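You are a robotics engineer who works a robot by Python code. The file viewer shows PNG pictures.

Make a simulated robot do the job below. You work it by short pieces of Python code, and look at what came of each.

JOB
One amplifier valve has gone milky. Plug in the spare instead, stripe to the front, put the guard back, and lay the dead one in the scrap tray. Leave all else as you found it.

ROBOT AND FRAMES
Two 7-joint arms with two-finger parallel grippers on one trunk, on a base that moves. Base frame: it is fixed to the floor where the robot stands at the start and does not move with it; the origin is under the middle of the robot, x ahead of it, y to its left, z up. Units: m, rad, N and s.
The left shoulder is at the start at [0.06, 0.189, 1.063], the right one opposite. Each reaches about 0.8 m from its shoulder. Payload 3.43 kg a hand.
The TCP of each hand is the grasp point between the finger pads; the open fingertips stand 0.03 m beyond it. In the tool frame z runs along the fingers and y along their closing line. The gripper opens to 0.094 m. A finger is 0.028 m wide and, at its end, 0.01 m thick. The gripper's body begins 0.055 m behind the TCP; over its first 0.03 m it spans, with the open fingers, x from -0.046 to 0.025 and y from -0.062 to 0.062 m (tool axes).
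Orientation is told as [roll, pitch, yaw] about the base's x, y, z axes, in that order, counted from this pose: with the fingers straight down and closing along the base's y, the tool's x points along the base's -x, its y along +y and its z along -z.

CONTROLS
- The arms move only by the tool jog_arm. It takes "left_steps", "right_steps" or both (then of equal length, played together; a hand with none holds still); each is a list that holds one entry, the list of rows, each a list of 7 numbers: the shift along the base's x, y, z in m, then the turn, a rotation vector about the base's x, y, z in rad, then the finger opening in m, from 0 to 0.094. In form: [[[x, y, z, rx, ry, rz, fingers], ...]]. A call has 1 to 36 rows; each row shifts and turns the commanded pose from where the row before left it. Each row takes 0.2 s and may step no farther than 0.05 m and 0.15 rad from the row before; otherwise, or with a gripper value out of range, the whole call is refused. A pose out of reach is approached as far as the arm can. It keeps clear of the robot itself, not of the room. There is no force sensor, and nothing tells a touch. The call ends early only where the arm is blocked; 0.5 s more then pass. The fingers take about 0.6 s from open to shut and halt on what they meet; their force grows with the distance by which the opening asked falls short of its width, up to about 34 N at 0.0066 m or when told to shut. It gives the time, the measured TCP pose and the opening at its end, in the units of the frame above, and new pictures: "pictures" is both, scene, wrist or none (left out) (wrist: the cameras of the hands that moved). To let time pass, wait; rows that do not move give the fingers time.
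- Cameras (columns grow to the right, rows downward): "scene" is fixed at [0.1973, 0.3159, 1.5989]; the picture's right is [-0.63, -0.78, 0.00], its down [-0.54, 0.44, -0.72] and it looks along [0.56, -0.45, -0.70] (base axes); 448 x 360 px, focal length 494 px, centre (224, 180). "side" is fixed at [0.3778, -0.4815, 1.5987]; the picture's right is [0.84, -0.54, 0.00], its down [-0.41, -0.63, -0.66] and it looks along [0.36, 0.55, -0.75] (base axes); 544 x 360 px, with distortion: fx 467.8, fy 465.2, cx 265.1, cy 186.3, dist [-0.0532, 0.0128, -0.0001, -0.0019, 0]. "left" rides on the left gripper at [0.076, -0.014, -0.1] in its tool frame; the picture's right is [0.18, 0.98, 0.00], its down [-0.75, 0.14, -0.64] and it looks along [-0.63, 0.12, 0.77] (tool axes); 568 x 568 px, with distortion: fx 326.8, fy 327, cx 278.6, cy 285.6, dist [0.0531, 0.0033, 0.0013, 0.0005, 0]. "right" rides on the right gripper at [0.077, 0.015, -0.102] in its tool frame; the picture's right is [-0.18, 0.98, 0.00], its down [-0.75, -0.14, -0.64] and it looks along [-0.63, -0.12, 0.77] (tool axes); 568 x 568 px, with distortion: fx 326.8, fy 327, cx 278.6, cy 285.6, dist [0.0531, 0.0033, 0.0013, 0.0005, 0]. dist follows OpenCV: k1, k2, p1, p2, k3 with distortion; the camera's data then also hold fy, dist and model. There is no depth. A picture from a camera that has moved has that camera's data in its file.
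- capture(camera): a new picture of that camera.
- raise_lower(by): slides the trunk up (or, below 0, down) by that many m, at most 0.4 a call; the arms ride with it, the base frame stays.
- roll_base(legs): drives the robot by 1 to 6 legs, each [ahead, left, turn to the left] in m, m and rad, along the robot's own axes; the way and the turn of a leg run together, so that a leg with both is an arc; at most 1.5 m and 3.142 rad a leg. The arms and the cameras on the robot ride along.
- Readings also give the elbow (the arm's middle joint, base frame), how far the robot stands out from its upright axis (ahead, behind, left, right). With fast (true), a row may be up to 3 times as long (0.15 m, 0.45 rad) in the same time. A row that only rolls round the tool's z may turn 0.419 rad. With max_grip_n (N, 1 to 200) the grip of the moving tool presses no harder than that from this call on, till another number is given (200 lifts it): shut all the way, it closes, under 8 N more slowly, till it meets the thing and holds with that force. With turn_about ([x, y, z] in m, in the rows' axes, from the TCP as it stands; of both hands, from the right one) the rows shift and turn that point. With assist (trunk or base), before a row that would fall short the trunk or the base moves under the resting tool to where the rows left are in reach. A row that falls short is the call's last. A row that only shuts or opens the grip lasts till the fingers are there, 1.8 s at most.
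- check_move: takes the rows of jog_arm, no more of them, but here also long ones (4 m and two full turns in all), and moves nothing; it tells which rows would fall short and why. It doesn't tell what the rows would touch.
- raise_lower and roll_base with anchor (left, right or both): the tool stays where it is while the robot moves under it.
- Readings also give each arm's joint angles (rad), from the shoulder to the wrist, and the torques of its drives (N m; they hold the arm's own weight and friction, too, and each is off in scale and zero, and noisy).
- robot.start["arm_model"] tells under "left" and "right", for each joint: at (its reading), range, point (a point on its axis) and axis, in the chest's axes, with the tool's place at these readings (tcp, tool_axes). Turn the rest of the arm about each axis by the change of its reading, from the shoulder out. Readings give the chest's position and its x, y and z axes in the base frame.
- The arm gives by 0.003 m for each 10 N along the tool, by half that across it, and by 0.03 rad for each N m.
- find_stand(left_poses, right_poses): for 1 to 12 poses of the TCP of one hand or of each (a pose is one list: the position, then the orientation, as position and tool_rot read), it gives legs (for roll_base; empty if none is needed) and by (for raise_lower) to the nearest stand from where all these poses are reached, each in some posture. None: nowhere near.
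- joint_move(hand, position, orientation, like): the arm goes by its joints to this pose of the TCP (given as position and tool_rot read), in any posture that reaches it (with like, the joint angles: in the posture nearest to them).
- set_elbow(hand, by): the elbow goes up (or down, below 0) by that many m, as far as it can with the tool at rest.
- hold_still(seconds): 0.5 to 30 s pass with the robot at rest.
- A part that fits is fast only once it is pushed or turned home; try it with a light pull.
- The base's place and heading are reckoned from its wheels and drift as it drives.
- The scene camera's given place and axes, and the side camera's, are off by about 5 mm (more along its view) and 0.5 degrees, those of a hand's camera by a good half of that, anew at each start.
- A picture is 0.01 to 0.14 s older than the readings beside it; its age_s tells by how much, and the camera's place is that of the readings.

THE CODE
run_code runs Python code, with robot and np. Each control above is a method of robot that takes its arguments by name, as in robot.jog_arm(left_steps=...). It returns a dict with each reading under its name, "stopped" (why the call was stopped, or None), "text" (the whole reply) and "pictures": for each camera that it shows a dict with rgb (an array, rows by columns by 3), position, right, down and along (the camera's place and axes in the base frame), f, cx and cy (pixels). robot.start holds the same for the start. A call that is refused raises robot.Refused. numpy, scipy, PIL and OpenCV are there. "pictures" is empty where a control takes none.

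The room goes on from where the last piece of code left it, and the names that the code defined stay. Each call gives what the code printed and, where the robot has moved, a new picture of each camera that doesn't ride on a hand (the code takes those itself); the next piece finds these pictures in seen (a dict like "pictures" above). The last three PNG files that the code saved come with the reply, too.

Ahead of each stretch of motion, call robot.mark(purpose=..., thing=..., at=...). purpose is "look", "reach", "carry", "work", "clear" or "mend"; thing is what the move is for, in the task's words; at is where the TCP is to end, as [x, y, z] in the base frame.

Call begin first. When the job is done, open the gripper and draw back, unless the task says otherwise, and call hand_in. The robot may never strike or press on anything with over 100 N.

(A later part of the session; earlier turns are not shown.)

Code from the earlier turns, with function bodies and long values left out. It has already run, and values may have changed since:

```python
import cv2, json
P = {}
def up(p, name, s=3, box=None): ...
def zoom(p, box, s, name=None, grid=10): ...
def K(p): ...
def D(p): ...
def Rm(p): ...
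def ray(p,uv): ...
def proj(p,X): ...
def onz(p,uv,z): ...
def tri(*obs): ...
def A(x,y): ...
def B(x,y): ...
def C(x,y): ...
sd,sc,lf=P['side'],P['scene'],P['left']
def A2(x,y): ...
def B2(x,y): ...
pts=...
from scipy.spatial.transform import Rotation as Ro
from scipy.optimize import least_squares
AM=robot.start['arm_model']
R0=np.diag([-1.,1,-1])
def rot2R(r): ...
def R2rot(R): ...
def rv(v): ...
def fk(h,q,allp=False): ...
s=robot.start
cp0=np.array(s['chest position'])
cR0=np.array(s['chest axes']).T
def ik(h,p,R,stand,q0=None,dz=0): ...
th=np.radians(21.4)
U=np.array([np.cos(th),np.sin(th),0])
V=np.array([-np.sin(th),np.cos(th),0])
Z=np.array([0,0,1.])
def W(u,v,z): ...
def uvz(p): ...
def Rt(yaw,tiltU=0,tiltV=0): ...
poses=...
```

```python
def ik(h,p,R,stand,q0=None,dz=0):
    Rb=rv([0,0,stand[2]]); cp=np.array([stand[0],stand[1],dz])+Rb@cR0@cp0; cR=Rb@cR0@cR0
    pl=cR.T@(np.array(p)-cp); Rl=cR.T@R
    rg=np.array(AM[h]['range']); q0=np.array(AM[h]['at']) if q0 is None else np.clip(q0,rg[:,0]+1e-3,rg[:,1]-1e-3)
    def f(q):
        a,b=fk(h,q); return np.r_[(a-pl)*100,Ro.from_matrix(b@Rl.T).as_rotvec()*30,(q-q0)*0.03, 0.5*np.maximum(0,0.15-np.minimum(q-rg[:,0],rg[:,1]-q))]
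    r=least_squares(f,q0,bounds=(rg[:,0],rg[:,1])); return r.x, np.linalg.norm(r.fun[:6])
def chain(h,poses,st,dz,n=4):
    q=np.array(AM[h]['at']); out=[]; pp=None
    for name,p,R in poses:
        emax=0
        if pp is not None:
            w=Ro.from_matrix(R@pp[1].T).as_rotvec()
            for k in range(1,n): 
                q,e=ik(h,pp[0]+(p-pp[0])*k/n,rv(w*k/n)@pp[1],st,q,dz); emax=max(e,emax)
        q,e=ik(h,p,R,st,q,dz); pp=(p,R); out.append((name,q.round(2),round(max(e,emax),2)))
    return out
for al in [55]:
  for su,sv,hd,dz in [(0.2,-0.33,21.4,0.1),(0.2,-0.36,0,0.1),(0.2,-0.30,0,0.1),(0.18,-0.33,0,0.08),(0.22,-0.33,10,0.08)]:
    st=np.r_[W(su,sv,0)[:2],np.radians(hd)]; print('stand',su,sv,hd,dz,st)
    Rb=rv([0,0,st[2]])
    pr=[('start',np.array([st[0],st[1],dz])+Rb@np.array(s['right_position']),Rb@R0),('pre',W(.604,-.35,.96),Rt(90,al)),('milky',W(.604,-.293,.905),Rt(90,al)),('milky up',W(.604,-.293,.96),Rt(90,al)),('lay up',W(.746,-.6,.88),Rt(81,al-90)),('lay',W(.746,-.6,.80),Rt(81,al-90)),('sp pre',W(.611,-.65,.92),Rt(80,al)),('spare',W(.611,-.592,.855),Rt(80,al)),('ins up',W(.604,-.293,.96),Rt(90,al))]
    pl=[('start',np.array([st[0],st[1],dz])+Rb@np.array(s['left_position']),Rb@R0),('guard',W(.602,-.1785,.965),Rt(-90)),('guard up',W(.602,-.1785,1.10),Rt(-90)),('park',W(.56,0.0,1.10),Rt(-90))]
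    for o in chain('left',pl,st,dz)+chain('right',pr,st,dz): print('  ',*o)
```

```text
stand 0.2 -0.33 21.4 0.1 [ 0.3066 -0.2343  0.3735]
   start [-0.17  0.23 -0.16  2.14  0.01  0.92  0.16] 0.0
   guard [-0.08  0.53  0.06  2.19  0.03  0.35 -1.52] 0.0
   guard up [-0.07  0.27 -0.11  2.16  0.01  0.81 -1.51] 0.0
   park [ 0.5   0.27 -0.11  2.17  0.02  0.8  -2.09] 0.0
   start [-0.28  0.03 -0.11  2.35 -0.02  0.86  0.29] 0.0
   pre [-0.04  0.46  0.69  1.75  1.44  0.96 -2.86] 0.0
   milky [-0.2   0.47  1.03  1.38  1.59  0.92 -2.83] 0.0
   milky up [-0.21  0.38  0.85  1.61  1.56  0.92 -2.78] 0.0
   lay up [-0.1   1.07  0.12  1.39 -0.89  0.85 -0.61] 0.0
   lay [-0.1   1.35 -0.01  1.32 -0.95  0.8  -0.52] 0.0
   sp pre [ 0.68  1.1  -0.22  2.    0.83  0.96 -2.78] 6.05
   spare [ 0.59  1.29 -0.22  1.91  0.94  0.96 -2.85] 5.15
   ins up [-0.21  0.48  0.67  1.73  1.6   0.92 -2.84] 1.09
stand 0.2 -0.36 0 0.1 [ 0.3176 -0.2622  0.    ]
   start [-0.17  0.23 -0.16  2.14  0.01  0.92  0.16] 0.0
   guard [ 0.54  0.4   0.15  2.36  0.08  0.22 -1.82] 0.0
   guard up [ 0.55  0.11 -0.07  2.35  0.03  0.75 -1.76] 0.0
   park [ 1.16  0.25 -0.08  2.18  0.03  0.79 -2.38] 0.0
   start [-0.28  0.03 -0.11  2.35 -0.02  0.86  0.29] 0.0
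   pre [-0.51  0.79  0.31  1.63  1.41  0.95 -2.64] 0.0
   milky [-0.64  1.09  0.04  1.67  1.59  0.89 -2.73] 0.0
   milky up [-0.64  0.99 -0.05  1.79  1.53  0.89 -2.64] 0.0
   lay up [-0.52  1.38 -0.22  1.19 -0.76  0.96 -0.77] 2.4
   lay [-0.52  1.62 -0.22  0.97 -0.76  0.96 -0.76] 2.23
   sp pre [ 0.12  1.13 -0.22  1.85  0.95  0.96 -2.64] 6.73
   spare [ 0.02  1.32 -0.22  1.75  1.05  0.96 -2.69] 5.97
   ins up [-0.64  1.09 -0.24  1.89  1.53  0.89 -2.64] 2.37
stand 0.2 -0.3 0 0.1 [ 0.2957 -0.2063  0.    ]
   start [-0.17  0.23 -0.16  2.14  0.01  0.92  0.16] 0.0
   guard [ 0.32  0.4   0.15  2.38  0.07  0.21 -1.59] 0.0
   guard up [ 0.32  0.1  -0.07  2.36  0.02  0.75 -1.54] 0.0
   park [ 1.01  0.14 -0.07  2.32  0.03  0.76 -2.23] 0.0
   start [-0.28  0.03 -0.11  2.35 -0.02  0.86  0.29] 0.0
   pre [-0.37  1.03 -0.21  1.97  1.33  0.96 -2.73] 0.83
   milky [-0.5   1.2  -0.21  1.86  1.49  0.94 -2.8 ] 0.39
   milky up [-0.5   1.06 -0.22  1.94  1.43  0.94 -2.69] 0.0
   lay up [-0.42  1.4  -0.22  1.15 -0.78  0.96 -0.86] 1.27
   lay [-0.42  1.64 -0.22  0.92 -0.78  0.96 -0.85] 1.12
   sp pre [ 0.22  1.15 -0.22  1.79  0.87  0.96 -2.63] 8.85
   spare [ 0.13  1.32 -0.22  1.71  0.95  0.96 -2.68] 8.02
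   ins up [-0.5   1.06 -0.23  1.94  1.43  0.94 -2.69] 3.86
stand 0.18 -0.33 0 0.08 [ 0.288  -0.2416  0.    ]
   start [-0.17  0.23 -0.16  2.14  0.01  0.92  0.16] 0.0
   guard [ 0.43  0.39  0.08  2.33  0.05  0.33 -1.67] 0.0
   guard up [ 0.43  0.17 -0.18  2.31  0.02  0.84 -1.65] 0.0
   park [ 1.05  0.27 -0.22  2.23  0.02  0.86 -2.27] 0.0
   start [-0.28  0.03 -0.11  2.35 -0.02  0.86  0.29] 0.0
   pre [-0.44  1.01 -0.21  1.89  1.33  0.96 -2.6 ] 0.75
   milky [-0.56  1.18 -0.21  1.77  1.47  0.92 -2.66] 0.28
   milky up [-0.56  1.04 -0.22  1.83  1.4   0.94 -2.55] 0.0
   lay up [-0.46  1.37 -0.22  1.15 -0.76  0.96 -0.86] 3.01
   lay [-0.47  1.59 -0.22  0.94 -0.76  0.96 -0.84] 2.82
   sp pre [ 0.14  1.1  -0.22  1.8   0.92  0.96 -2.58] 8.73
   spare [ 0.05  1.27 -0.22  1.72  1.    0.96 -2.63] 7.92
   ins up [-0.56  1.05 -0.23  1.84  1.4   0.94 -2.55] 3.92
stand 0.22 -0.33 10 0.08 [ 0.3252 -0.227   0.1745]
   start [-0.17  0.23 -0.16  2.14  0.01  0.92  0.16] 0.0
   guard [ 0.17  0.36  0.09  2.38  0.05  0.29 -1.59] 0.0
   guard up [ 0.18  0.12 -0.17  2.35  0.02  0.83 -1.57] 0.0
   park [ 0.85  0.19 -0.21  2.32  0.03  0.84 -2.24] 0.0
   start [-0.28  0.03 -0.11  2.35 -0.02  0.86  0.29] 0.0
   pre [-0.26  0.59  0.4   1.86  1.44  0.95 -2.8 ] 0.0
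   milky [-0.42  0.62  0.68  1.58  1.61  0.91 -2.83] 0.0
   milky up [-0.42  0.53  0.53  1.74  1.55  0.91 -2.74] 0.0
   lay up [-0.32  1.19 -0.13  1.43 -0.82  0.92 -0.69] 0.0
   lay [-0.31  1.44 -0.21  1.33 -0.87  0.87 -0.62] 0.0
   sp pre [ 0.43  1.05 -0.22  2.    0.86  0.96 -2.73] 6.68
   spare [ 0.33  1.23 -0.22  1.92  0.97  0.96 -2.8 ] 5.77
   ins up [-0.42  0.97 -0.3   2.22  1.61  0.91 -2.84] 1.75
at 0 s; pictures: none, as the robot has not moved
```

```python
def Rg(phi,al): return rv(Z*(th+np.radians(phi+180)))@rv([0,-np.radians(al),0])@R0
for al,phi in [(45,-120),(50,-125)]:
  for su,sv,hd,dz in [(0.2,-0.33,21.4,0.1),(0.19,-0.38,21.4,0.1),(0.18,-0.36,21.4,0.06),(0.2,-0.36,15,0.1)]:
    st=np.r_[W(su,sv,0)[:2],np.radians(hd)]; print('stand',al,phi,su,sv,hd,dz,st)
    Rb=rv([0,0,st[2]])
    Ra=Rg(phi,al); Rs=Rg(phi-10,al); Rl=Rg(-95,al-90)
    m=W(.604,-.281,.895)-0.015*Ra[:,2]; sp=W(.611,-.58,.845)-0.015*Rs[:,2]
    pr=[('start',np.array([st[0],st[1],dz])+Rb@np.array(s['right_position']),Rb@R0),('pre',m-0.07*Ra[:,2],Ra),('milky',m,Ra),('milky up',m+.06*Z,Ra),('lay up',W(.746,-.6,.88),Rl),('lay',W(.746,-.6,.80),Rl),('sp pre',sp-0.07*Rs[:,2],Rs),('spare',sp,Rs),('sp up',sp+.08*Z,Rs),('ins up',m+.05*Z,Ra)]
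    pl=[('start',np.array([st[0],st[1],dz])+Rb@np.array(s['left_position']),Rb@R0),('guard',W(.602,-.1785,.965),Rt(-90)),('guard up',W(.602,-.1785,1.10),Rt(-90)),('park',W(.56,0.0,1.10),Rt(-90))]
    for o in chain('left',pl,st,dz)[1:]+chain('right',pr,st,dz)[1:]: print('  ',*o)
pts={'trafo3 top back L':[(sd,A(910,362)),(sc,B(535,340))],
'trafo3 top front R':[(sd,A(995,568)),(sc,B(835,257))],
'trafo1 top back L':[(sd,A(465,130)),(sc,B(108,815))],
'rect top':[(sd,A(548,425)),(sc,B(745,570))],
'driver R top':[(sd,A(677,533)),(sc,B(845,475))],
'driver L top':[(sd,A(428,398)),(sc,B(645,738))],
}
for k,v in pts.items():
    X,e=tri(*v); print(k,uvz(X),e)
print('card top R',uvz(tri((sd,(1337/3,362/3)),(sc,(408/3,225/3)))[0]))
```

```text
stand 45 -120 0.2 -0.33 21.4 0.1 [ 0.3066 -0.2343  0.3735]
   guard [-0.08  0.53  0.06  2.19  0.03  0.35 -1.52] 0.0
   guard up [-0.07  0.27 -0.11  2.16  0.01  0.81 -1.51] 0.0
   park [ 0.5   0.27 -0.11  2.17  0.02  0.8  -2.09] 0.0
   pre [-0.31 -0.17  1.29  1.75  2.18  0.6  -2.86] 0.0
   milky [-0.42  0.01  1.45  1.38  2.29  0.56 -2.85] 0.0
   milky up [-0.43 -0.13  1.29  1.59  2.16  0.5  -2.7 ] 0.0
   lay up [-0.14  1.29 -0.22  1.55 -0.98  0.96 -0.59] 1.73
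   lay [-0.14  1.52 -0.22  1.34 -0.99  0.96 -0.56] 1.52
   sp pre [ 0.8   0.98 -0.12  2.35 -1.59 -0.78 -0.12] 0.0
   spare [ 0.62  1.13 -0.08  2.25 -1.33 -0.81 -0.23] 0.0
   sp up [ 0.62  0.88 -0.15  2.4  -1.48 -0.79 -0.02] 0.0
   ins up [-0.43  0.66  0.13  2.33 -0.61 -0.77 -0.01] 0.0
stand 45 -120 0.19 -0.38 21.4 0.1 [ 0.3156 -0.2845  0.3735]
   guard [ 0.07  0.55  0.05  2.15  0.03  0.38 -1.67] 0.0
   guard up [ 0.08  0.32 -0.15  2.14  0.02  0.82 -1.66] 0.0
   park [ 0.61  0.41 -0.21  2.09  0.02  0.85 -2.2 ] 0.0
   pre [-0.47 -0.09  1.26  1.64  2.32  0.53 -2.83] 0.0
   milky [-0.56  0.16  1.33  1.32  2.42  0.5  -2.85] 0.0
   milky up [-0.56  0.01  1.19  1.51  2.29  0.43 -2.7 ] 0.0
   lay up [-0.22  1.29 -0.22  1.53 -0.93  0.96 -0.57] 3.33
   lay [-0.22  1.52 -0.22  1.32 -0.93  0.96 -0.54] 3.11
   sp pre [ 0.64  0.94 -0.06  2.41 -1.34 -0.81 -0.24] 0.0
   spare [ 0.46  1.1  -0.03  2.28 -1.12 -0.86 -0.3 ] 0.0
   sp up [ 0.45  0.82 -0.05  2.42 -1.26 -0.8  -0.1 ] 0.0
   ins up [-0.56  0.74  0.03  2.26 -0.53 -0.68  0.05] 0.0
stand 45 -120 0.18 -0.36 21.4 0.06 [ 0.2989 -0.2695  0.3735]
   guard [ 0.01  0.49 -0.01  2.13  0.02  0.52 -1.6 ] 0.0
   guard up [ 0.02  0.31 -0.21  2.07  0.01  0.96 -1.6 ] 0.19
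   park [ 0.55  0.34 -0.21  2.04  0.02  0.96 -2.13] 0.38
   pre [-0.39 -0.16  1.15  1.75  2.09  0.5  -2.65] 0.0
   milky [-0.49  0.06  1.23  1.46  2.24  0.48 -2.73] 0.0
   milky up [-0.49 -0.03  1.04  1.64  2.07  0.42 -2.54] 0.0
   lay up [-0.18  1.19 -0.22  1.57 -0.93  0.96 -0.63] 3.79
   lay [-0.18  1.42 -0.22  1.39 -0.95  0.96 -0.59] 3.48
   sp pre [ 0.67  0.82 -0.1   2.41 -1.54 -0.79 -0.01] 0.0
   spare [ 0.5   0.98 -0.06  2.3  -1.28 -0.81 -0.13] 0.0
   sp up [ 0.5   0.72 -0.11  2.42 -1.47 -0.77  0.14] 0.0
   ins up [-0.49  0.59  0.05  2.27 -0.7  -0.6   0.18] 0.0
stand 45 -120 0.2 -0.36 15 0.1 [ 0.3176 -0.2622  0.2618]
   guard [ 0.16  0.48  0.09  2.25  0.05  0.3  -1.66] 0.0
   guard up [ 0.16  0.22 -0.1   2.23  0.02  0.78 -1.64] 0.0
   park [ 0.75  0.28 -0.1   2.15  0.03  0.81 -2.23] 0.0
   pre [-0.52 -0.08  1.27  1.61  2.21  0.53 -2.78] 0.0
   milky [-0.61  0.18  1.3   1.32  2.34  0.51 -2.82] 0.0
   milky up [-0.62  0.04  1.16  1.51  2.2   0.45 -2.67] 0.0
   lay up [-0.3   1.31 -0.22  1.48 -0.94  0.96 -0.61] 3.53
   lay [-0.3   1.54 -0.22  1.28 -0.94  0.96 -0.58] 3.32
   sp pre [ 0.53  0.95 -0.08  2.36 -1.41 -0.79 -0.15] 0.0
   spare [ 0.36  1.11 -0.05  2.23 -1.19 -0.83 -0.22] 0.0
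   sp up [ 0.36  0.87 -0.12  2.39 -1.33 -0.78 -0.02] 0.0
   ins up [-0.62  0.78 -0.04  2.28 -0.6  -0.68  0.07] 0.0
stand 50 -125 0.2 -0.33 21.4 0.1 [ 0.3066 -0.2343  0.3735]
   guard [-0.08  0.53  0.06  2.19  0.03  0.35 -1.52] 0.0
   guard up [-0.07  0.27 -0.11  2.16  0.01  0.81 -1.51] 0.0
   park [ 0.5   0.27 -0.11  2.17  0.02  0.8  -2.09] 0.0
   pre [-0.32 -0.24  1.43  1.74  2.39  0.71 -2.98] 0.0
   milky [-0.44 -0.03  1.56  1.36  2.49  0.66 -2.96] 0.0
   milky up [-0.45 -0.18  1.38  1.59  2.42  0.59 -2.87] 0.0
   lay up [-0.12  1.28 -0.21  1.5  -0.89  0.96 -0.68] 0.19
   lay [-0.12  1.51 -0.22  1.31 -0.92  0.94 -0.64] 0.0
   sp pre [ 0.86  1.01 -0.06  2.35 -1.5  -0.88 -0.23] 0.0
   spare [ 0.67  1.15 -0.03  2.25 -1.26 -0.93 -0.3 ] 0.0
   sp up [ 0.67  0.9  -0.09  2.42 -1.37 -0.89 -0.13] 0.0
   ins up [-0.44  0.66  0.21  2.34 -0.47 -0.94 -0.07] 0.0
stand 50 -125 0.19 -0.38 21.4 0.1 [ 0.3156 -0.2845  0.3735]
   guard [ 0.07  0.55  0.05  2.15  0.03  0.38 -1.67] 0.0
   guard up [ 0.08  0.32 -0.15  2.14  0.02  0.82 -1.66] 0.0
   park [ 0.61  0.41 -0.21  2.09  0.02  0.85 -2.2 ] 0.0
   pre [-0.5  -0.22  1.48  1.58  2.54  0.61 -2.94] 0.0
   milky [-0.58  0.05  1.55  1.2   2.6   0.56 -2.94] 0.0
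   milky up [-0.59 -0.15  1.46  1.37  2.5   0.46 -2.81] 0.0
   lay up [-0.21  1.29 -0.22  1.48 -0.84  0.96 -0.65] 1.76
   lay [-0.21  1.52 -0.22  1.27 -0.85  0.96 -0.63] 1.52
   sp pre [ 0.7   0.99  0.01  2.42 -1.26 -0.93 -0.36] 0.0
   spare [ 0.49  1.13  0.02  2.28 -1.06 -0.99 -0.36] 0.0
   sp up [ 0.49  0.83  0.04  2.42 -1.15 -0.93 -0.2 ] 0.0
   ins up [-0.59  0.73  0.12  2.27 -0.37 -0.85 -0.01] 0.0
stand 50 -125 0.18 -0.36 21.4 0.06 [ 0.2989 -0.2695  0.3735]
   guard [ 0.01  0.49 -0.01  2.13  0.02  0.52 -1.6 ] 0.0
   guard up [ 0.02  0.31 -0.21  2.07  0.01  0.96 -1.6 ] 0.19
   park [ 0.55  0.34 -0.21  2.04  0.02  0.96 -2.13] 0.38
   pre [-0.41 -0.19  1.21  1.8   2.41  0.61 -2.89] 0.0
   milky [-0.51 -0.05  1.43  1.38  2.46  0.54 -2.85] 0.0
   milky up [-0.51 -0.16  1.25  1.57  2.34  0.46 -2.71] 0.0
   lay up [-0.16  1.19 -0.22  1.53 -0.85  0.96 -0.72] 2.31
   lay [-0.17  1.42 -0.22  1.34 -0.86  0.96 -0.68] 1.99
   sp pre [ 0.73  0.05  1.23  1.62  1.44  0.88 -2.86] 0.0
   spare [ 0.53  0.09  1.47  1.32  1.62  0.84 -2.83] 0.0
   sp up [ 0.53 -0.08  1.22  1.64  1.52  0.84 -2.69] 0.0
   ins up [-0.51 -0.1   1.21  1.6   2.41  0.5  -2.78] 0.0
stand 50 -125 0.2 -0.36 15 0.1 [ 0.3176 -0.2622  0.2618]
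   guard [ 0.16  0.48  0.09  2.25  0.05  0.3  -1.66] 0.0
   guard up [ 0.16  0.22 -0.1   2.23  0.02  0.78 -1.64] 0.0
   park [ 0.75  0.28 -0.1   2.15  0.03  0.81 -2.23] 0.0
   pre [-0.55 -0.2   1.47  1.56  2.44  0.61 -2.9 ] 0.0
   milky [-0.63  0.07  1.53  1.19  2.51  0.56 -2.9 ] 0.0
   milky up [-0.64 -0.12  1.43  1.38  2.41  0.48 -2.77] 0.0
   lay up [-0.29  1.3  -0.22  1.44 -0.85  0.96 -0.69] 2.02
   lay [-0.29  1.54 -0.22  1.23 -0.86  0.96 -0.67] 1.79
   sp pre [ 0.59  0.66  0.55  2.04 -1.39 -0.89 -0.16] 0.0
   spare [ 0.4   0.81  0.59  1.88 -1.18 -0.92 -0.19] 0.0
   sp up [ 0.4   0.56  0.5   2.08 -1.27 -0.87 -0.03] 0.0
   ins up [-0.64  0.51  0.51  2.02 -0.46 -0.77  0.04] 0.0
trafo3 top back L [ 0.721  -0.238   0.8816] [[0.6, -0.8], [0.7, 0.8]]
trafo3 top front R [ 0.6574 -0.3127  0.8855] [[-0.1, 0.0], [-0.1, -0.1]]
trafo1 top back L [ 0.7202 -0.0398  0.8843] [[0.8, -1.2], [1.3, 1.4]]
rect top [ 0.6019 -0.1765  0.9167] [[-0.0, -0.0], [-0.0, -0.0]]
driver R top [ 0.6012 -0.2288  0.9007] [[0.2, -0.3], [0.2, 0.3]]
driver L top [ 0.6013 -0.1256  0.8987] [[0.6, -0.8], [0.8, 0.8]]
card top R [ 0.9081 -0.4753  1.0276]
at 0 s; pictures: none, as the robot has not moved
```

```python
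def show(r):
    for k in ['stopped','time','left_position','left_tool_rot','left_width','left_joint angles','right_position','right_tool_rot','right_width','right_joint angles','robot x, y, heading','chest position']:
        print(k,r.get(k))
    print('L uvz',uvz(r['left_position']),'R uvz',uvz(r['right_position']))
robot.mark(purpose='reach',thing='guard',at=[0.629,0.023,1.132])
r=robot.raise_lower(by=0.10)
r=robot.roll_base(legs=[[0.2593,-0.2888,0.3735]]); print(r['text'])
S=r
P1={c:robot.capture(camera=c)['pictures'][c] for c in ['left','right']}
up(P1['left'],'a.png',2); up(P1['right'],'b.png',2)
```

```text
time: 4.7
left_position: [0.6285, 0.0318, 1.1306]
left_tool_rot: [0.002, 0.002, 0.382]
left_width: 0.0942
left_joint angles: [-0.195, 0.138, 0.133, 1.913, -0.002, 0.958, 0.195]
left_joint torques: [0.58, -10.57, -7.41, -3.85, -0.01, 0.06, -0.16]
left_elbow: [0.3909, -0.0153, 1.4659]
right_position: [0.6587, -0.2296, 1.1231]
right_tool_rot: [0.006, 0.0, 0.383]
right_width: 0.0939
right_joint angles: [-0.211, -0.112, 0.244, 2.115, 0.005, 0.892, 0.208]
right_joint torques: [-0.3, -6.09, -6.55, -4.31, 0.06, 0.1, -0.01]
right_elbow: [0.4637, -0.362, 1.4722]
trunk travel left (down, up): [-0.734, 0.256]
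robot x, y, heading: [0.3039, -0.2293, 0.381]
stands out: [0.441, 0.262, 0.266, 0.267]
chest position: [0.3094, -0.2298, 1.1619]
chest axes: [[0.9279, 0.3728, -0.0021], [-0.3728, 0.9279, 0.0007], [0.0022, 0.0001, 1.0]]
at 5 s; pictures: scene, side, a.png, b.png
```

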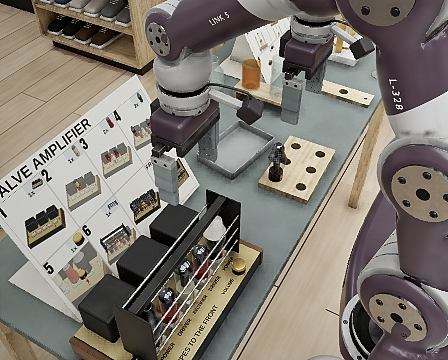

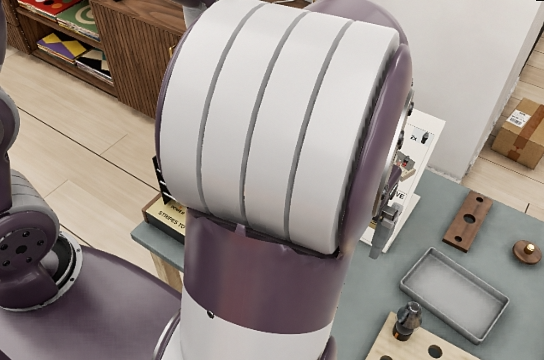

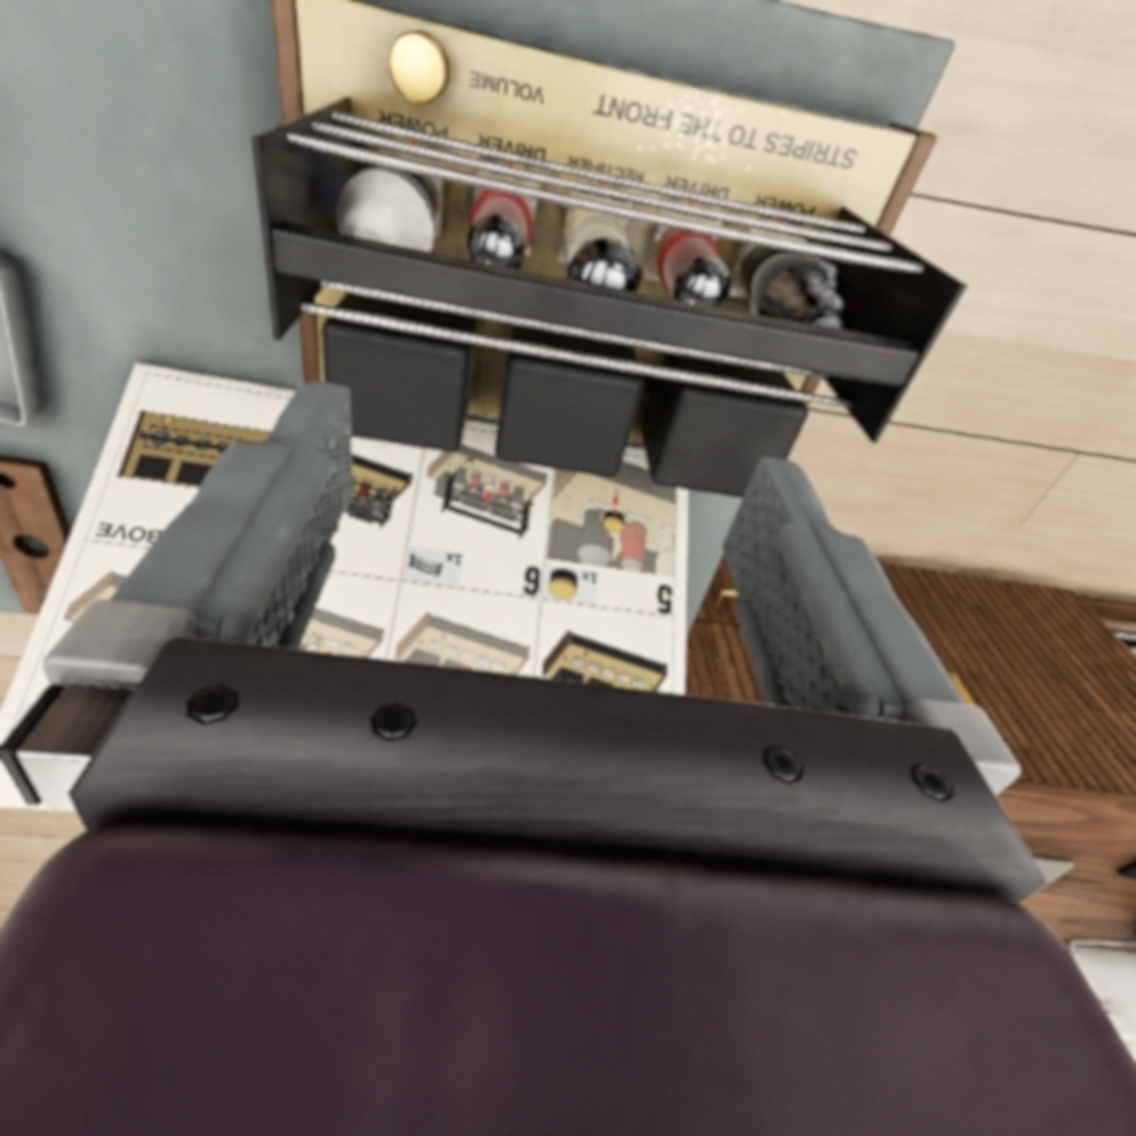

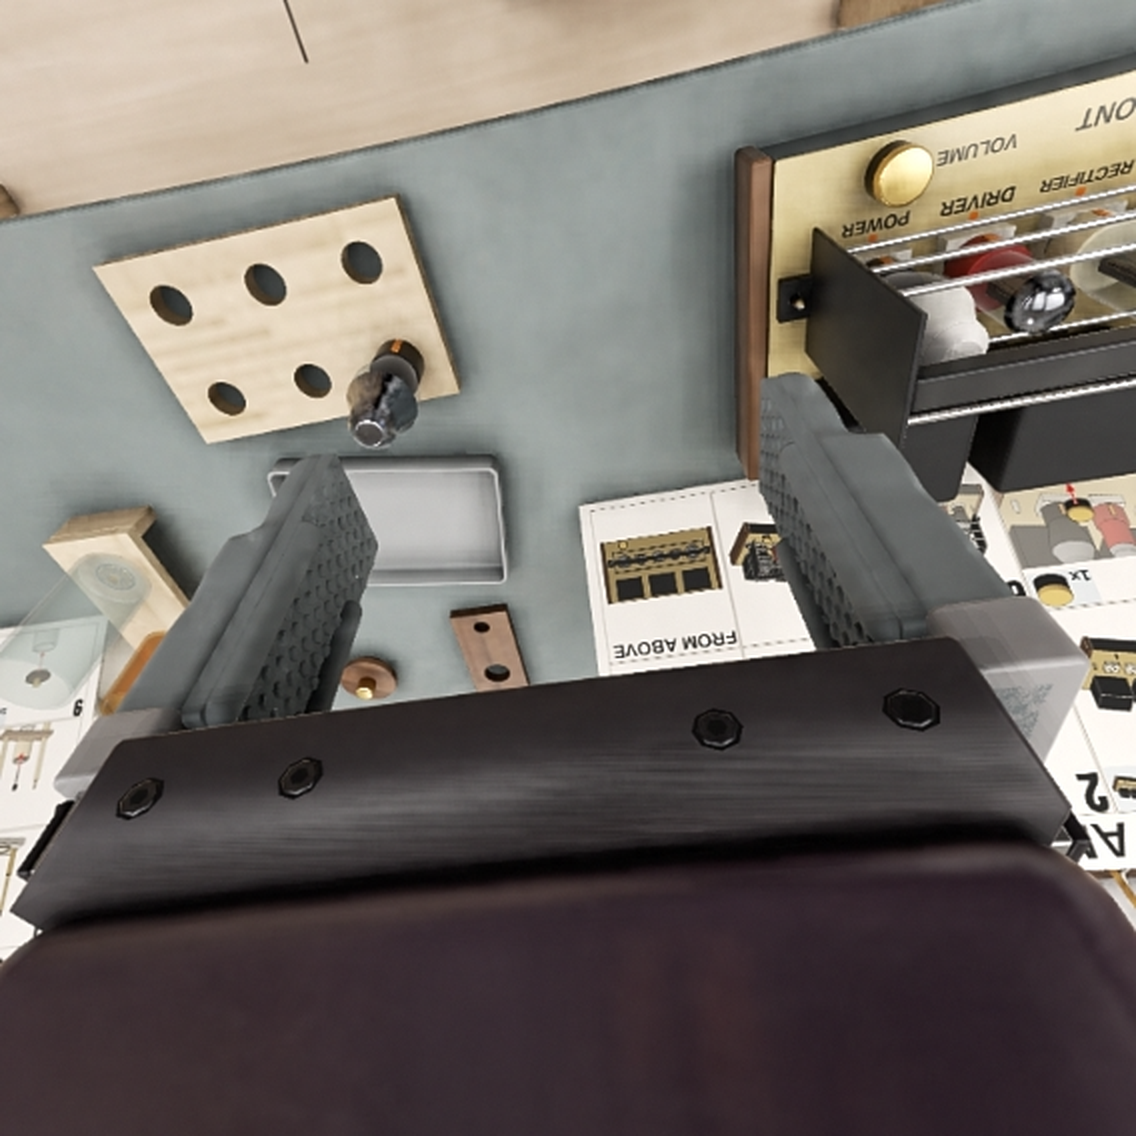

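```python
zoom(P1['left'],(110,0,500,240),4,'a.png')
zoom(P1['right'],(350,50,568,260),6,'b.png')
zoom(P1['right'],(140,90,270,300),6,'c.png')
for c in P1: print({k:v for k,v in P1[c].items() if k!='rgb'})
```

```text
{'position': array([ 0.5621, -0.0111,  1.2303]), 'right': array([-0.5375,  0.8433,  0.0017]), 'down': array([0.6484, 0.4119, 0.6403]), 'along': array([ 0.5392,  0.3453, -0.7681]), 'f': 326.8, 'cx': 278.6, 'cy': 285.6, 'fy': 327.0, 'dist': array([0.0531, 0.0033, 0.0013, 0.0005, 0.    ]), 'model': 'radial', 'age_s': 0.02}
{'position': array([ 0.5828, -0.2466,  1.2236]), 'right': array([-0.1955,  0.9807,  0.0056]), 'down': array([0.7529, 0.1464, 0.6417]), 'along': array([ 0.6285,  0.1296, -0.767 ]), 'f': 326.8, 'cx': 278.6, 'cy': 285.6, 'fy': 327.0, 'dist': array([0.0531, 0.0033, 0.0013, 0.0005, 0.    ]), 'model': 'radial', 'age_s': 0.015}
at 5 s; pictures: a.png, b.png, c.png
```

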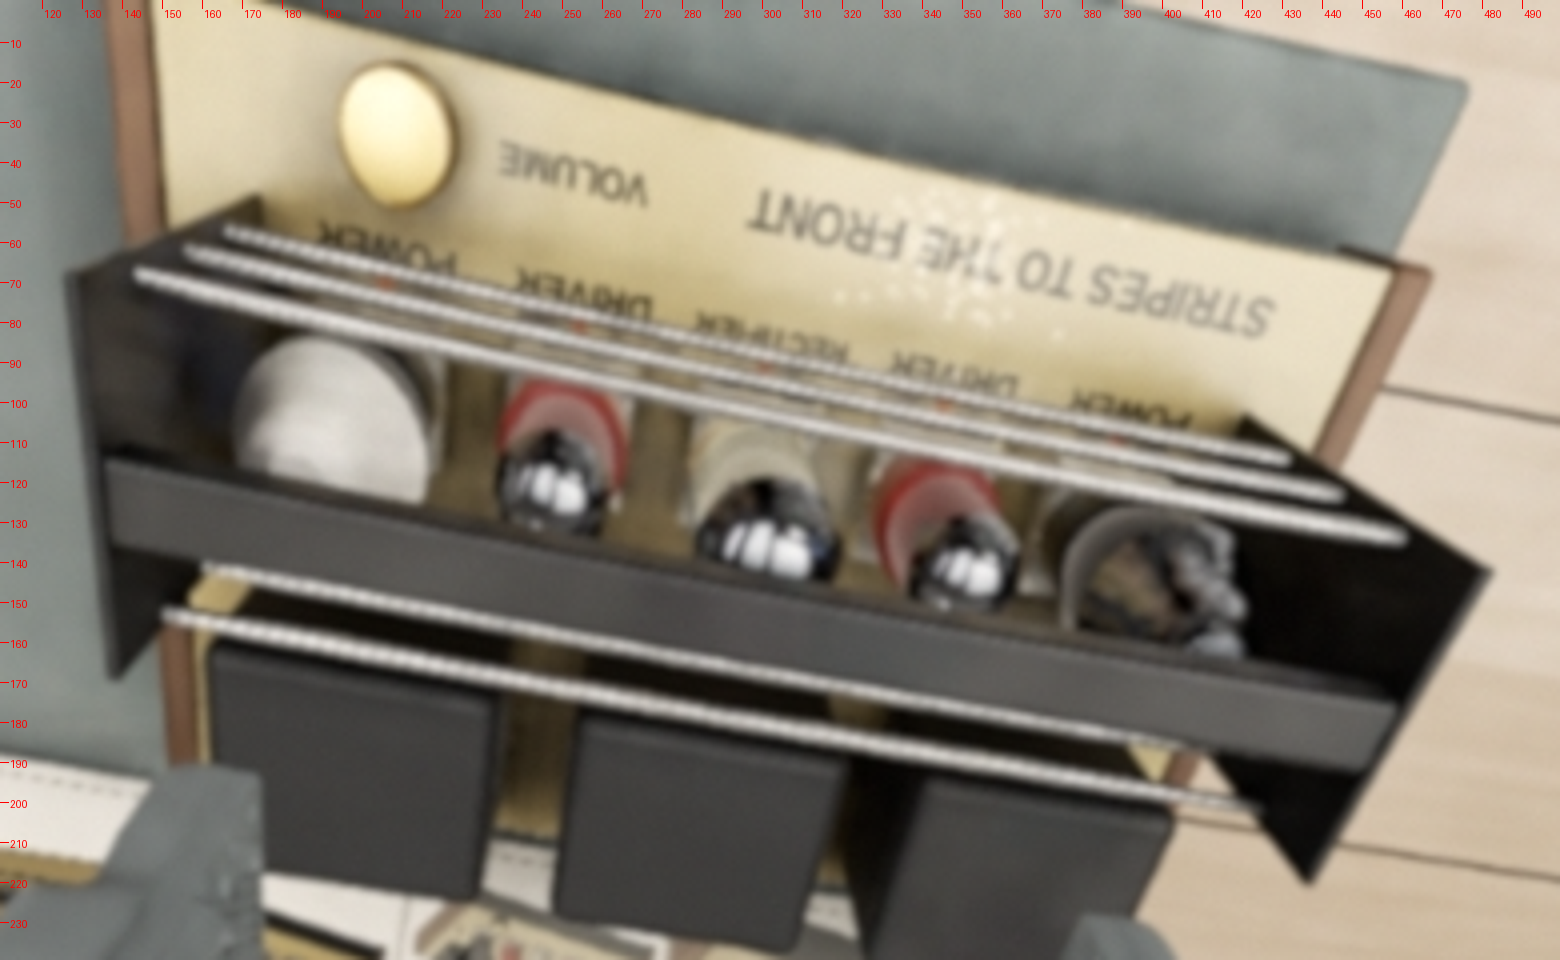

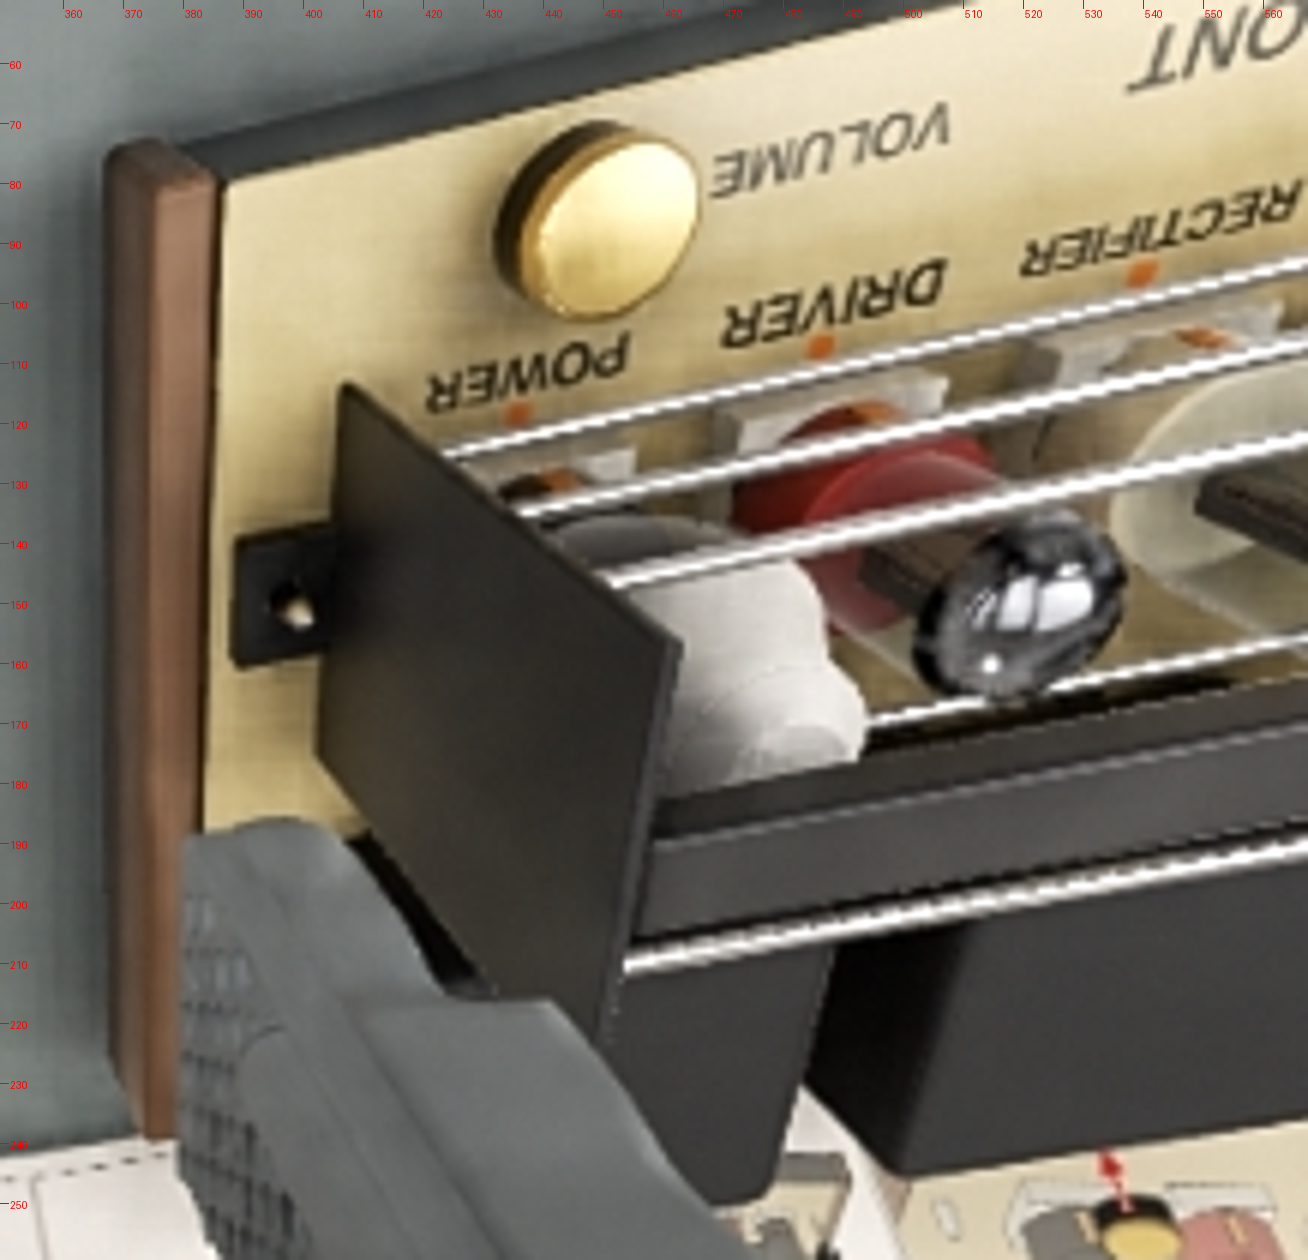

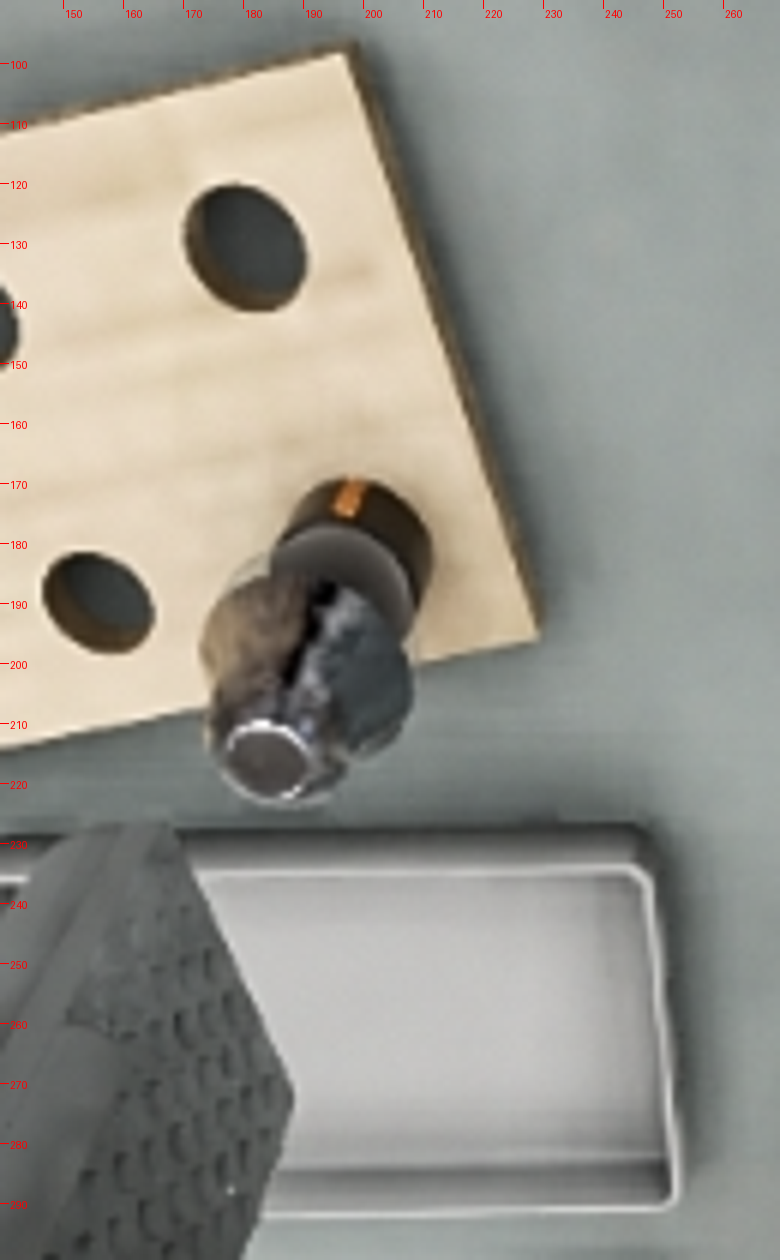

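```python
def Zm(box,s): return lambda x,y:(box[0]+x/s-0.5, box[1]+y/s-0.5)
a=Zm((110,0),4); b=Zm((350,50),6); c=Zm((140,90),6)
L1,R1=P1['left'],P1['right']
pts={'R plate top front':[(L1,a(66,273)),(R1,b(672,652))],
'R plate bottom front':[(L1,a(262,195)),(R1,b(349,381))],
'bar R front':[(L1,a(107,459)),(R1,b(655,842))],
'bar R back':[(L1,a(112,543)),(R1,b(636,936))],
'mark5':[(L1,a(386,284)),(R1,b(519,413))],
'mark4':[(L1,a(579,326)),(R1,b(820,347))],
'mark3':[(L1,a(767,367)),(R1,b(1141,272))],
'knob':[(L1,a(395,137)),(R1,b(611,226))],
}
for k,v in pts.items():
    X,e=tri(*v); print(k,uvz(X),e)
for z in [0.956,0.959,0.962]:
    print(z,[uvz(onz(L1,a(*q),z))[:2] for q in [(107,459),(112,543),(1398,708),(1360,771)]])
    print('   plates',[uvz(onz(L1,a(*q),z))[:2] for q in [(66,273),(112,682),(1494,572),(1309,886)]])
print('marks',[uvz(onz(L1,a(*q),0.8155))[:2] for q in [(386,284),(579,326),(767,367),(944,404),(1119,440)]])
print('marks R',[uvz(onz(R1,b(*q),0.8155))[:2] for q in [(519,413),(820,347),(1141,272)]])
print('marks old',[uvz(q) for q in [(0.6427,-0.05,0),(0.6247,-0.0014,0),(0.6058,0.0468,0),(0.5861,0.0947,0),(0.567,0.1427,0)]])
print('plate bottoms',uvz(onz(L1,a(262,195),0.8155)),uvz(onz(L1,a(1243,414),0.8155)))
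print('spare top',uvz(onz(R1,c(268,760),0.882)),'stripe',uvz(onz(R1,c(349,497),0.788)))
```

```text
R plate top front [ 0.5722 -0.3126  0.9521] [[0.3, -1.3], [-0.4, 1.1]]
R plate bottom front [ 0.5718 -0.3124  0.8075] [[0.4, -1.7], [-0.4, 1.5]]
bar R front [ 0.6007 -0.3091  0.9505] [[0.4, -1.4], [-0.4, 1.2]]
bar R back [ 0.6156 -0.3093  0.9508] [[0.5, -1.5], [-0.4, 1.4]]
mark5 [ 0.5838 -0.2805  0.8077] [[0.5, -1.7], [-0.5, 1.6]]
mark4 [ 0.583  -0.2287  0.8086] [[0.5, -1.4], [-0.6, 1.4]]
mark3 [ 0.5824 -0.176   0.8076] [[0.6, -1.3], [-0.8, 1.5]]
knob [ 0.5515 -0.2766  0.8258] [[0.7, -2.2], [-0.8, 2.1]]
0.956 [array([ 0.6001, -0.3076]), array([ 0.615 , -0.3081]), array([ 0.5972, -0.045 ]), array([ 0.6112, -0.0453])]
   plates [array([ 0.5722, -0.3115]), array([ 0.6429, -0.3106]), array([ 0.5694, -0.0418]), array([ 0.6389, -0.042 ])]
0.959 [array([ 0.5992, -0.3066]), array([ 0.614 , -0.3071]), array([ 0.5963, -0.0469]), array([ 0.6102, -0.0472])]
   plates [array([ 0.5716, -0.3105]), array([ 0.6416, -0.3095]), array([ 0.5689, -0.0437]), array([ 0.6376, -0.0439])]
0.962 [array([ 0.5984, -0.3056]), array([ 0.6129, -0.3061]), array([ 0.5955, -0.0487]), array([ 0.6092, -0.0491])]
   plates [array([ 0.571 , -0.3094]), array([ 0.6402, -0.3085]), array([ 0.5683, -0.0456]), array([ 0.6363, -0.0458])]
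marks [array([ 0.5842, -0.2797]), array([ 0.5832, -0.2288]), array([ 0.5825, -0.1771]), array([ 0.5819, -0.1268]), array([ 0.5814, -0.0757])]
marks R [array([ 0.5798, -0.2832]), array([ 0.5794, -0.2319]), array([ 0.5787, -0.1808])]
marks old [array([ 0.5801, -0.2811,  0.    ]), array([ 0.5811, -0.2292,  0.    ]), array([ 0.5811, -0.1775,  0.    ]), array([ 0.5802, -0.1257,  0.    ]), array([ 0.58 , -0.074,  0.   ])]
plate bottoms [ 0.5722 -0.311   0.8155] [ 0.5696 -0.0448  0.8155]
spare top [ 0.6123 -0.5791  0.882 ] stripe [ 0.598  -0.5757  0.788 ]
at 5 s; pictures: none, as the robot has not moved
```

```python
gc=W(0.606,-0.177,0); print(gc)
th=np.radians(22.1); U=np.array([np.cos(th),np.sin(th),0]); V=np.array([-np.sin(th),np.cos(th),0])
print(uvz(gc))
def pose(h,r=None):
    r=r or S; return np.array(r[h+'_position']), rot2R(r[h+'_tool_rot'])
GW={'left':0.094,'right':0.094}
from scipy.interpolate import CubicSpline, PchipInterpolator
def path(h,wps,n=None,vmax=0.04,wmax=0.13,start=None,ease=True):
    """wps: list of (p,R,width); smooth rows through them"""
    p0,Rr=start or pose(h); ps=[p0]+[np.array(w[0],float) for w in wps]; Rs=[Rr]+[w[1] for w in wps]; ws=[GW[h]]+[w[2] for w in wps]
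    seg=[max(np.linalg.norm(ps[i+1]-ps[i])/vmax, Ro.from_matrix(Rs[i+1]@Rs[i].T).magnitude()/wmax,1e-3) for i in range(len(wps))]
    T=np.r_[0,np.cumsum(seg)]
    f=PchipInterpolator(T,np.array(ps)) if len(wps)>1 else (lambda t: ps[0]+(ps[1]-ps[0])*t/T[1])
    def Rf(t):
        i=min(np.searchsorted(T,t,'right')-1,len(wps)-1); k=(t-T[i])/seg[i]
        return rv(Ro.from_matrix(Rs[i+1]@Rs[i].T).as_rotvec()*k)@Rs[i]
    N=n or max(1,int(np.ceil(T[-1]))+(1 if ease else 0))
    while True:
        wgt=np.ones(N)
        if ease and N>=3: wgt[0]=0.55; wgt[-1]=0.4
        if ease and N>=6: wgt[-2]=0.8
        ts=np.r_[0,np.cumsum(wgt)]/wgt.sum()*T[-1]
        rows=[[*(f(ts[i+1])-f(ts[i])),*Ro.from_matrix(Rf(ts[i+1])@Rf(ts[i]).T).as_rotvec(),float(np.interp(ts[i+1],T,ws))] for i in range(N)]
        A_=np.array(rows)
        if np.linalg.norm(A_[:,:3],axis=1).max()<=0.0495 and np.linalg.norm(A_[:,3:6],axis=1).max()<=0.149: break
        N+=1
    return A_.tolist()
def jog(left=None,right=None,**kw):
    global S
    a={}
    if left and right:
        while len(left)<len(right): left=left+[[0]*6+[left[-1][6]]]
        while len(right)<len(left): right=right+[[0]*6+[right[-1][6]]]
    if left: a['left_steps']=[left]; GW['left']=left[-1][6]
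    if right: a['right_steps']=[right]; GW['right']=right[-1][6]
    S=robot.jog_arm(**a,**kw); st(); return S
def st():
    print('stopped',S['stopped'],'t',S['time'])
    for h in ['left','right']:
        print(h,'uvz',uvz(S[h+'_position']),'rot',S[h+'_tool_rot'],'w',S[h+'_width'],'q',S[h+'_joint angles'],'tau',S[h+'_joint torques'])
def cap(c): return robot.capture(camera=c)['pictures'][c]
RL=Rt(-90); tgt=gc+Z*1.015
rows=path('left',[(tgt,RL,0.04)]); print(len(rows)); print(robot.check_move(left_steps=[rows])['text'])
robot.mark(purpose='reach',thing='guard',at=(gc+Z*0.96).tolist())
jog(left=rows)
L2=cap('left'); R2=cap('right'); up(L2,'a.png',2); up(R2,'b.png',2)
```

```text
[0.6288 0.0563 0.    ]
[ 0.6038 -0.1844  0.    ]
14
every row is in reach
stopped None t 9.0
left uvz [ 0.6009 -0.1836  1.0147] rot [-0.001, -0.004, -1.188] w 0.0398 q [-0.12, 0.29, 0.311, 1.948, 0.007, 0.595, -1.452] tau [0.79, -11.2, -7.47, -3.06, 0.09, -0.14, -0.2]
right uvz [ 0.523  -0.4602  1.1249] rot [0.006, 0.0, 0.383] w 0.0939 q [-0.213, -0.113, 0.244, 2.117, 0.005, 0.892, 0.209] tau [0.04, -5.72, -6.36, -4.69, 0.04, 0.01, 0.0]
at 9 s; pictures: scene, side, a.png, b.png
```

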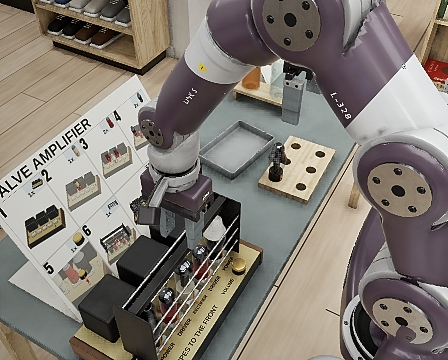

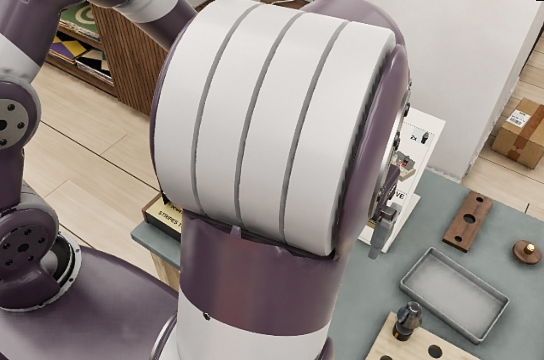

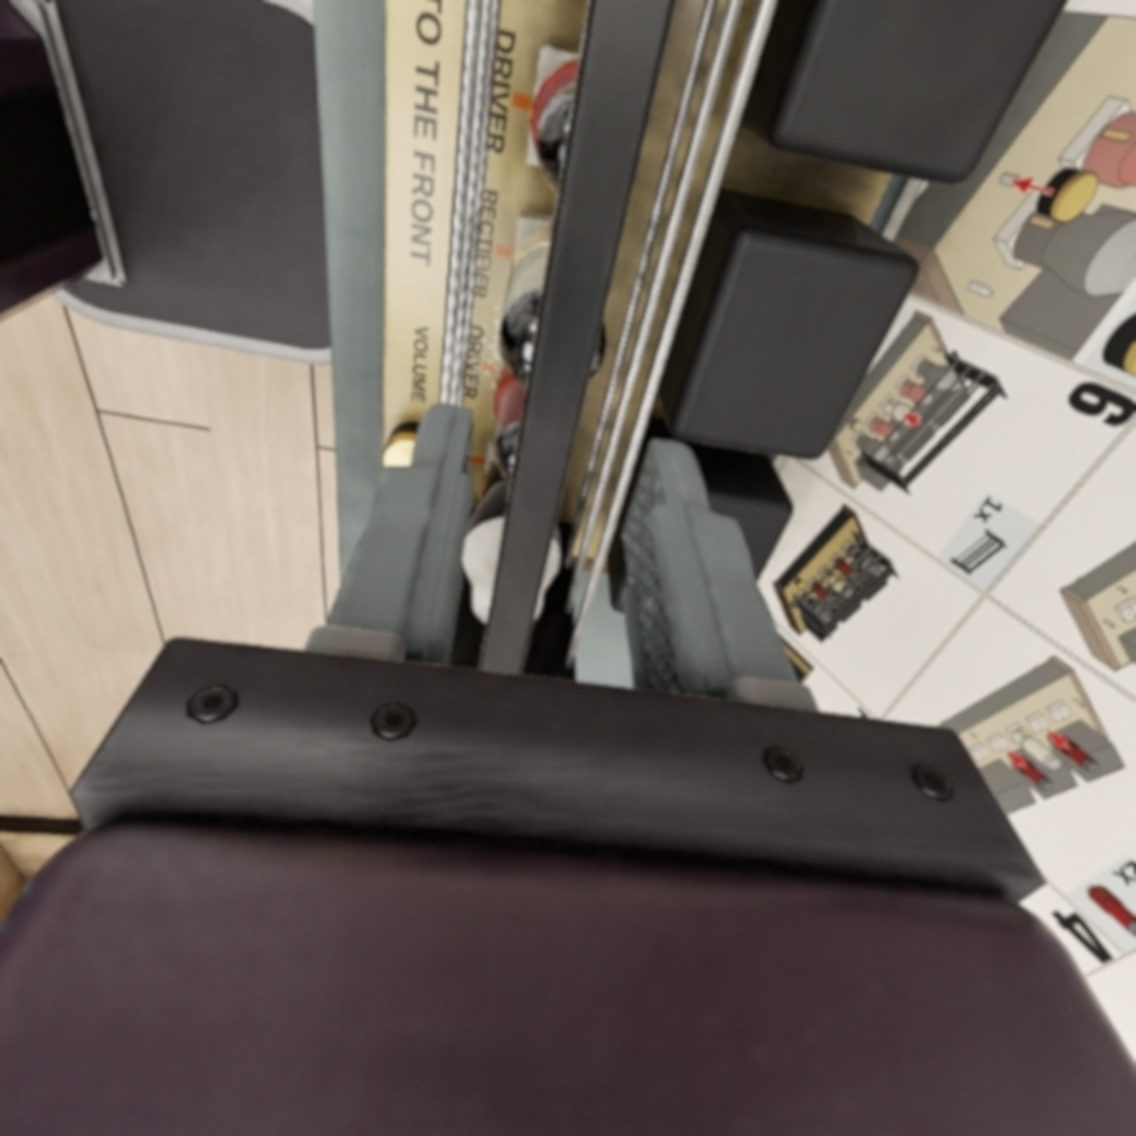

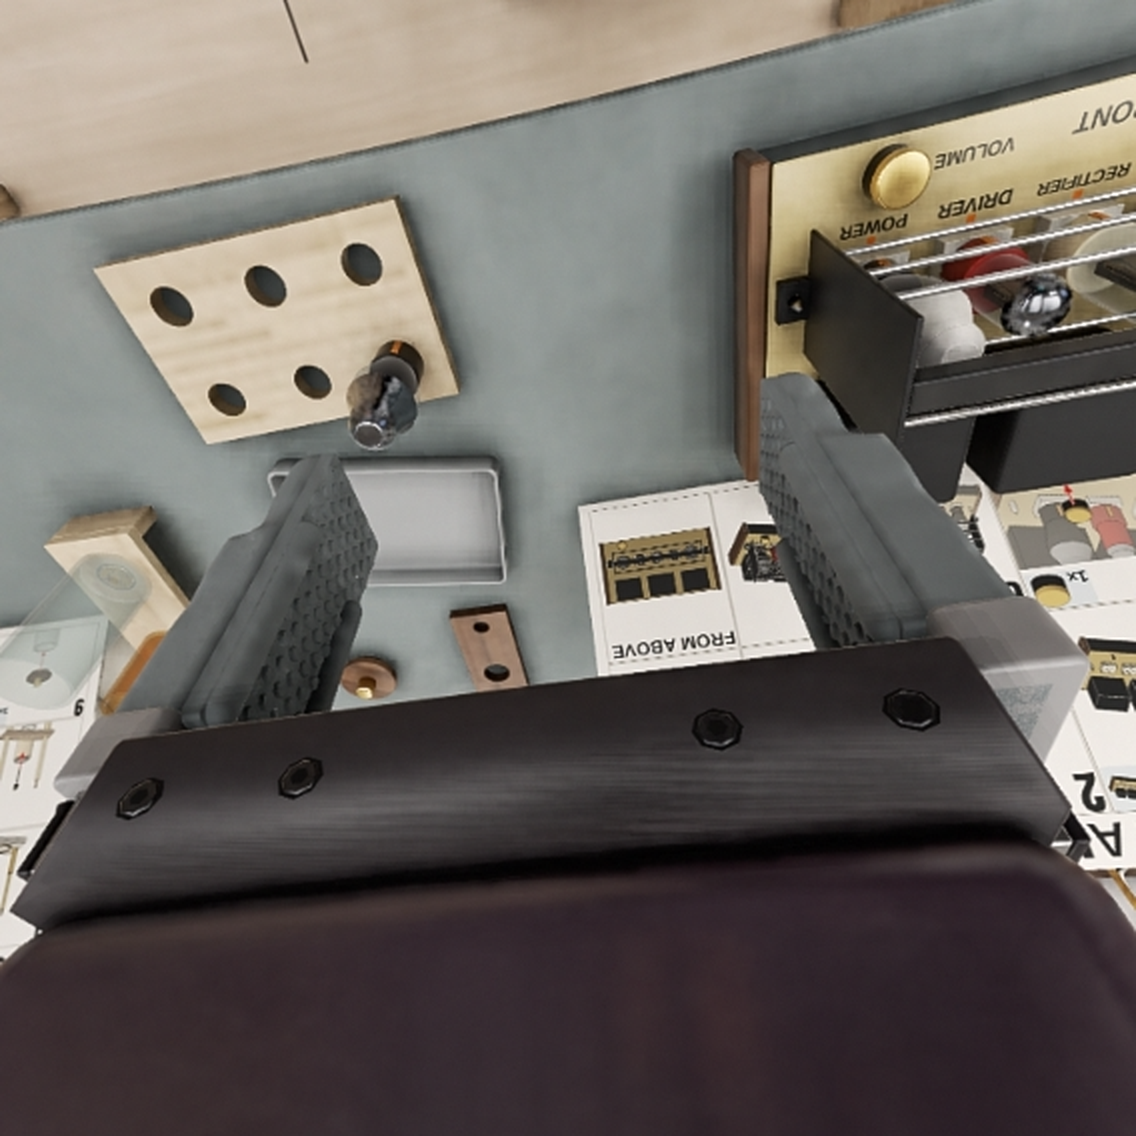

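```python
zoom(L2,(200,0,380,170),7,'a.png'); zoom(L2,(190,170,370,350),7,'b.png')
def edge_scan(p,row,x0,x1):
    g=np.asarray(p['rgb']).astype(float).mean(2)[row-1:row+2].mean(0); return g[x0:x1].round(0)
pl,Rl_=pose('left')
for y in [-0.02,0.02]:
    print('tip',y,proj(L2,[pl+Rl_@np.array([x,y,0.03]) for x in (0.014,0.007,0,-0.007,-0.014)]))
```

```text
tip -0.02 [[239.3722 195.0224]
 [237.6387 210.039 ]
 [236.0042 224.1155]
 [234.4598 237.3449]
 [232.9975 249.808 ]]
tip 0.02 [[330.8289 211.1626]
 [326.3231 225.1978]
 [322.0968 238.3827]
 [318.1228 250.7991]
 [314.3772 262.5181]]
at 9 s; pictures: a.png, b.png
```

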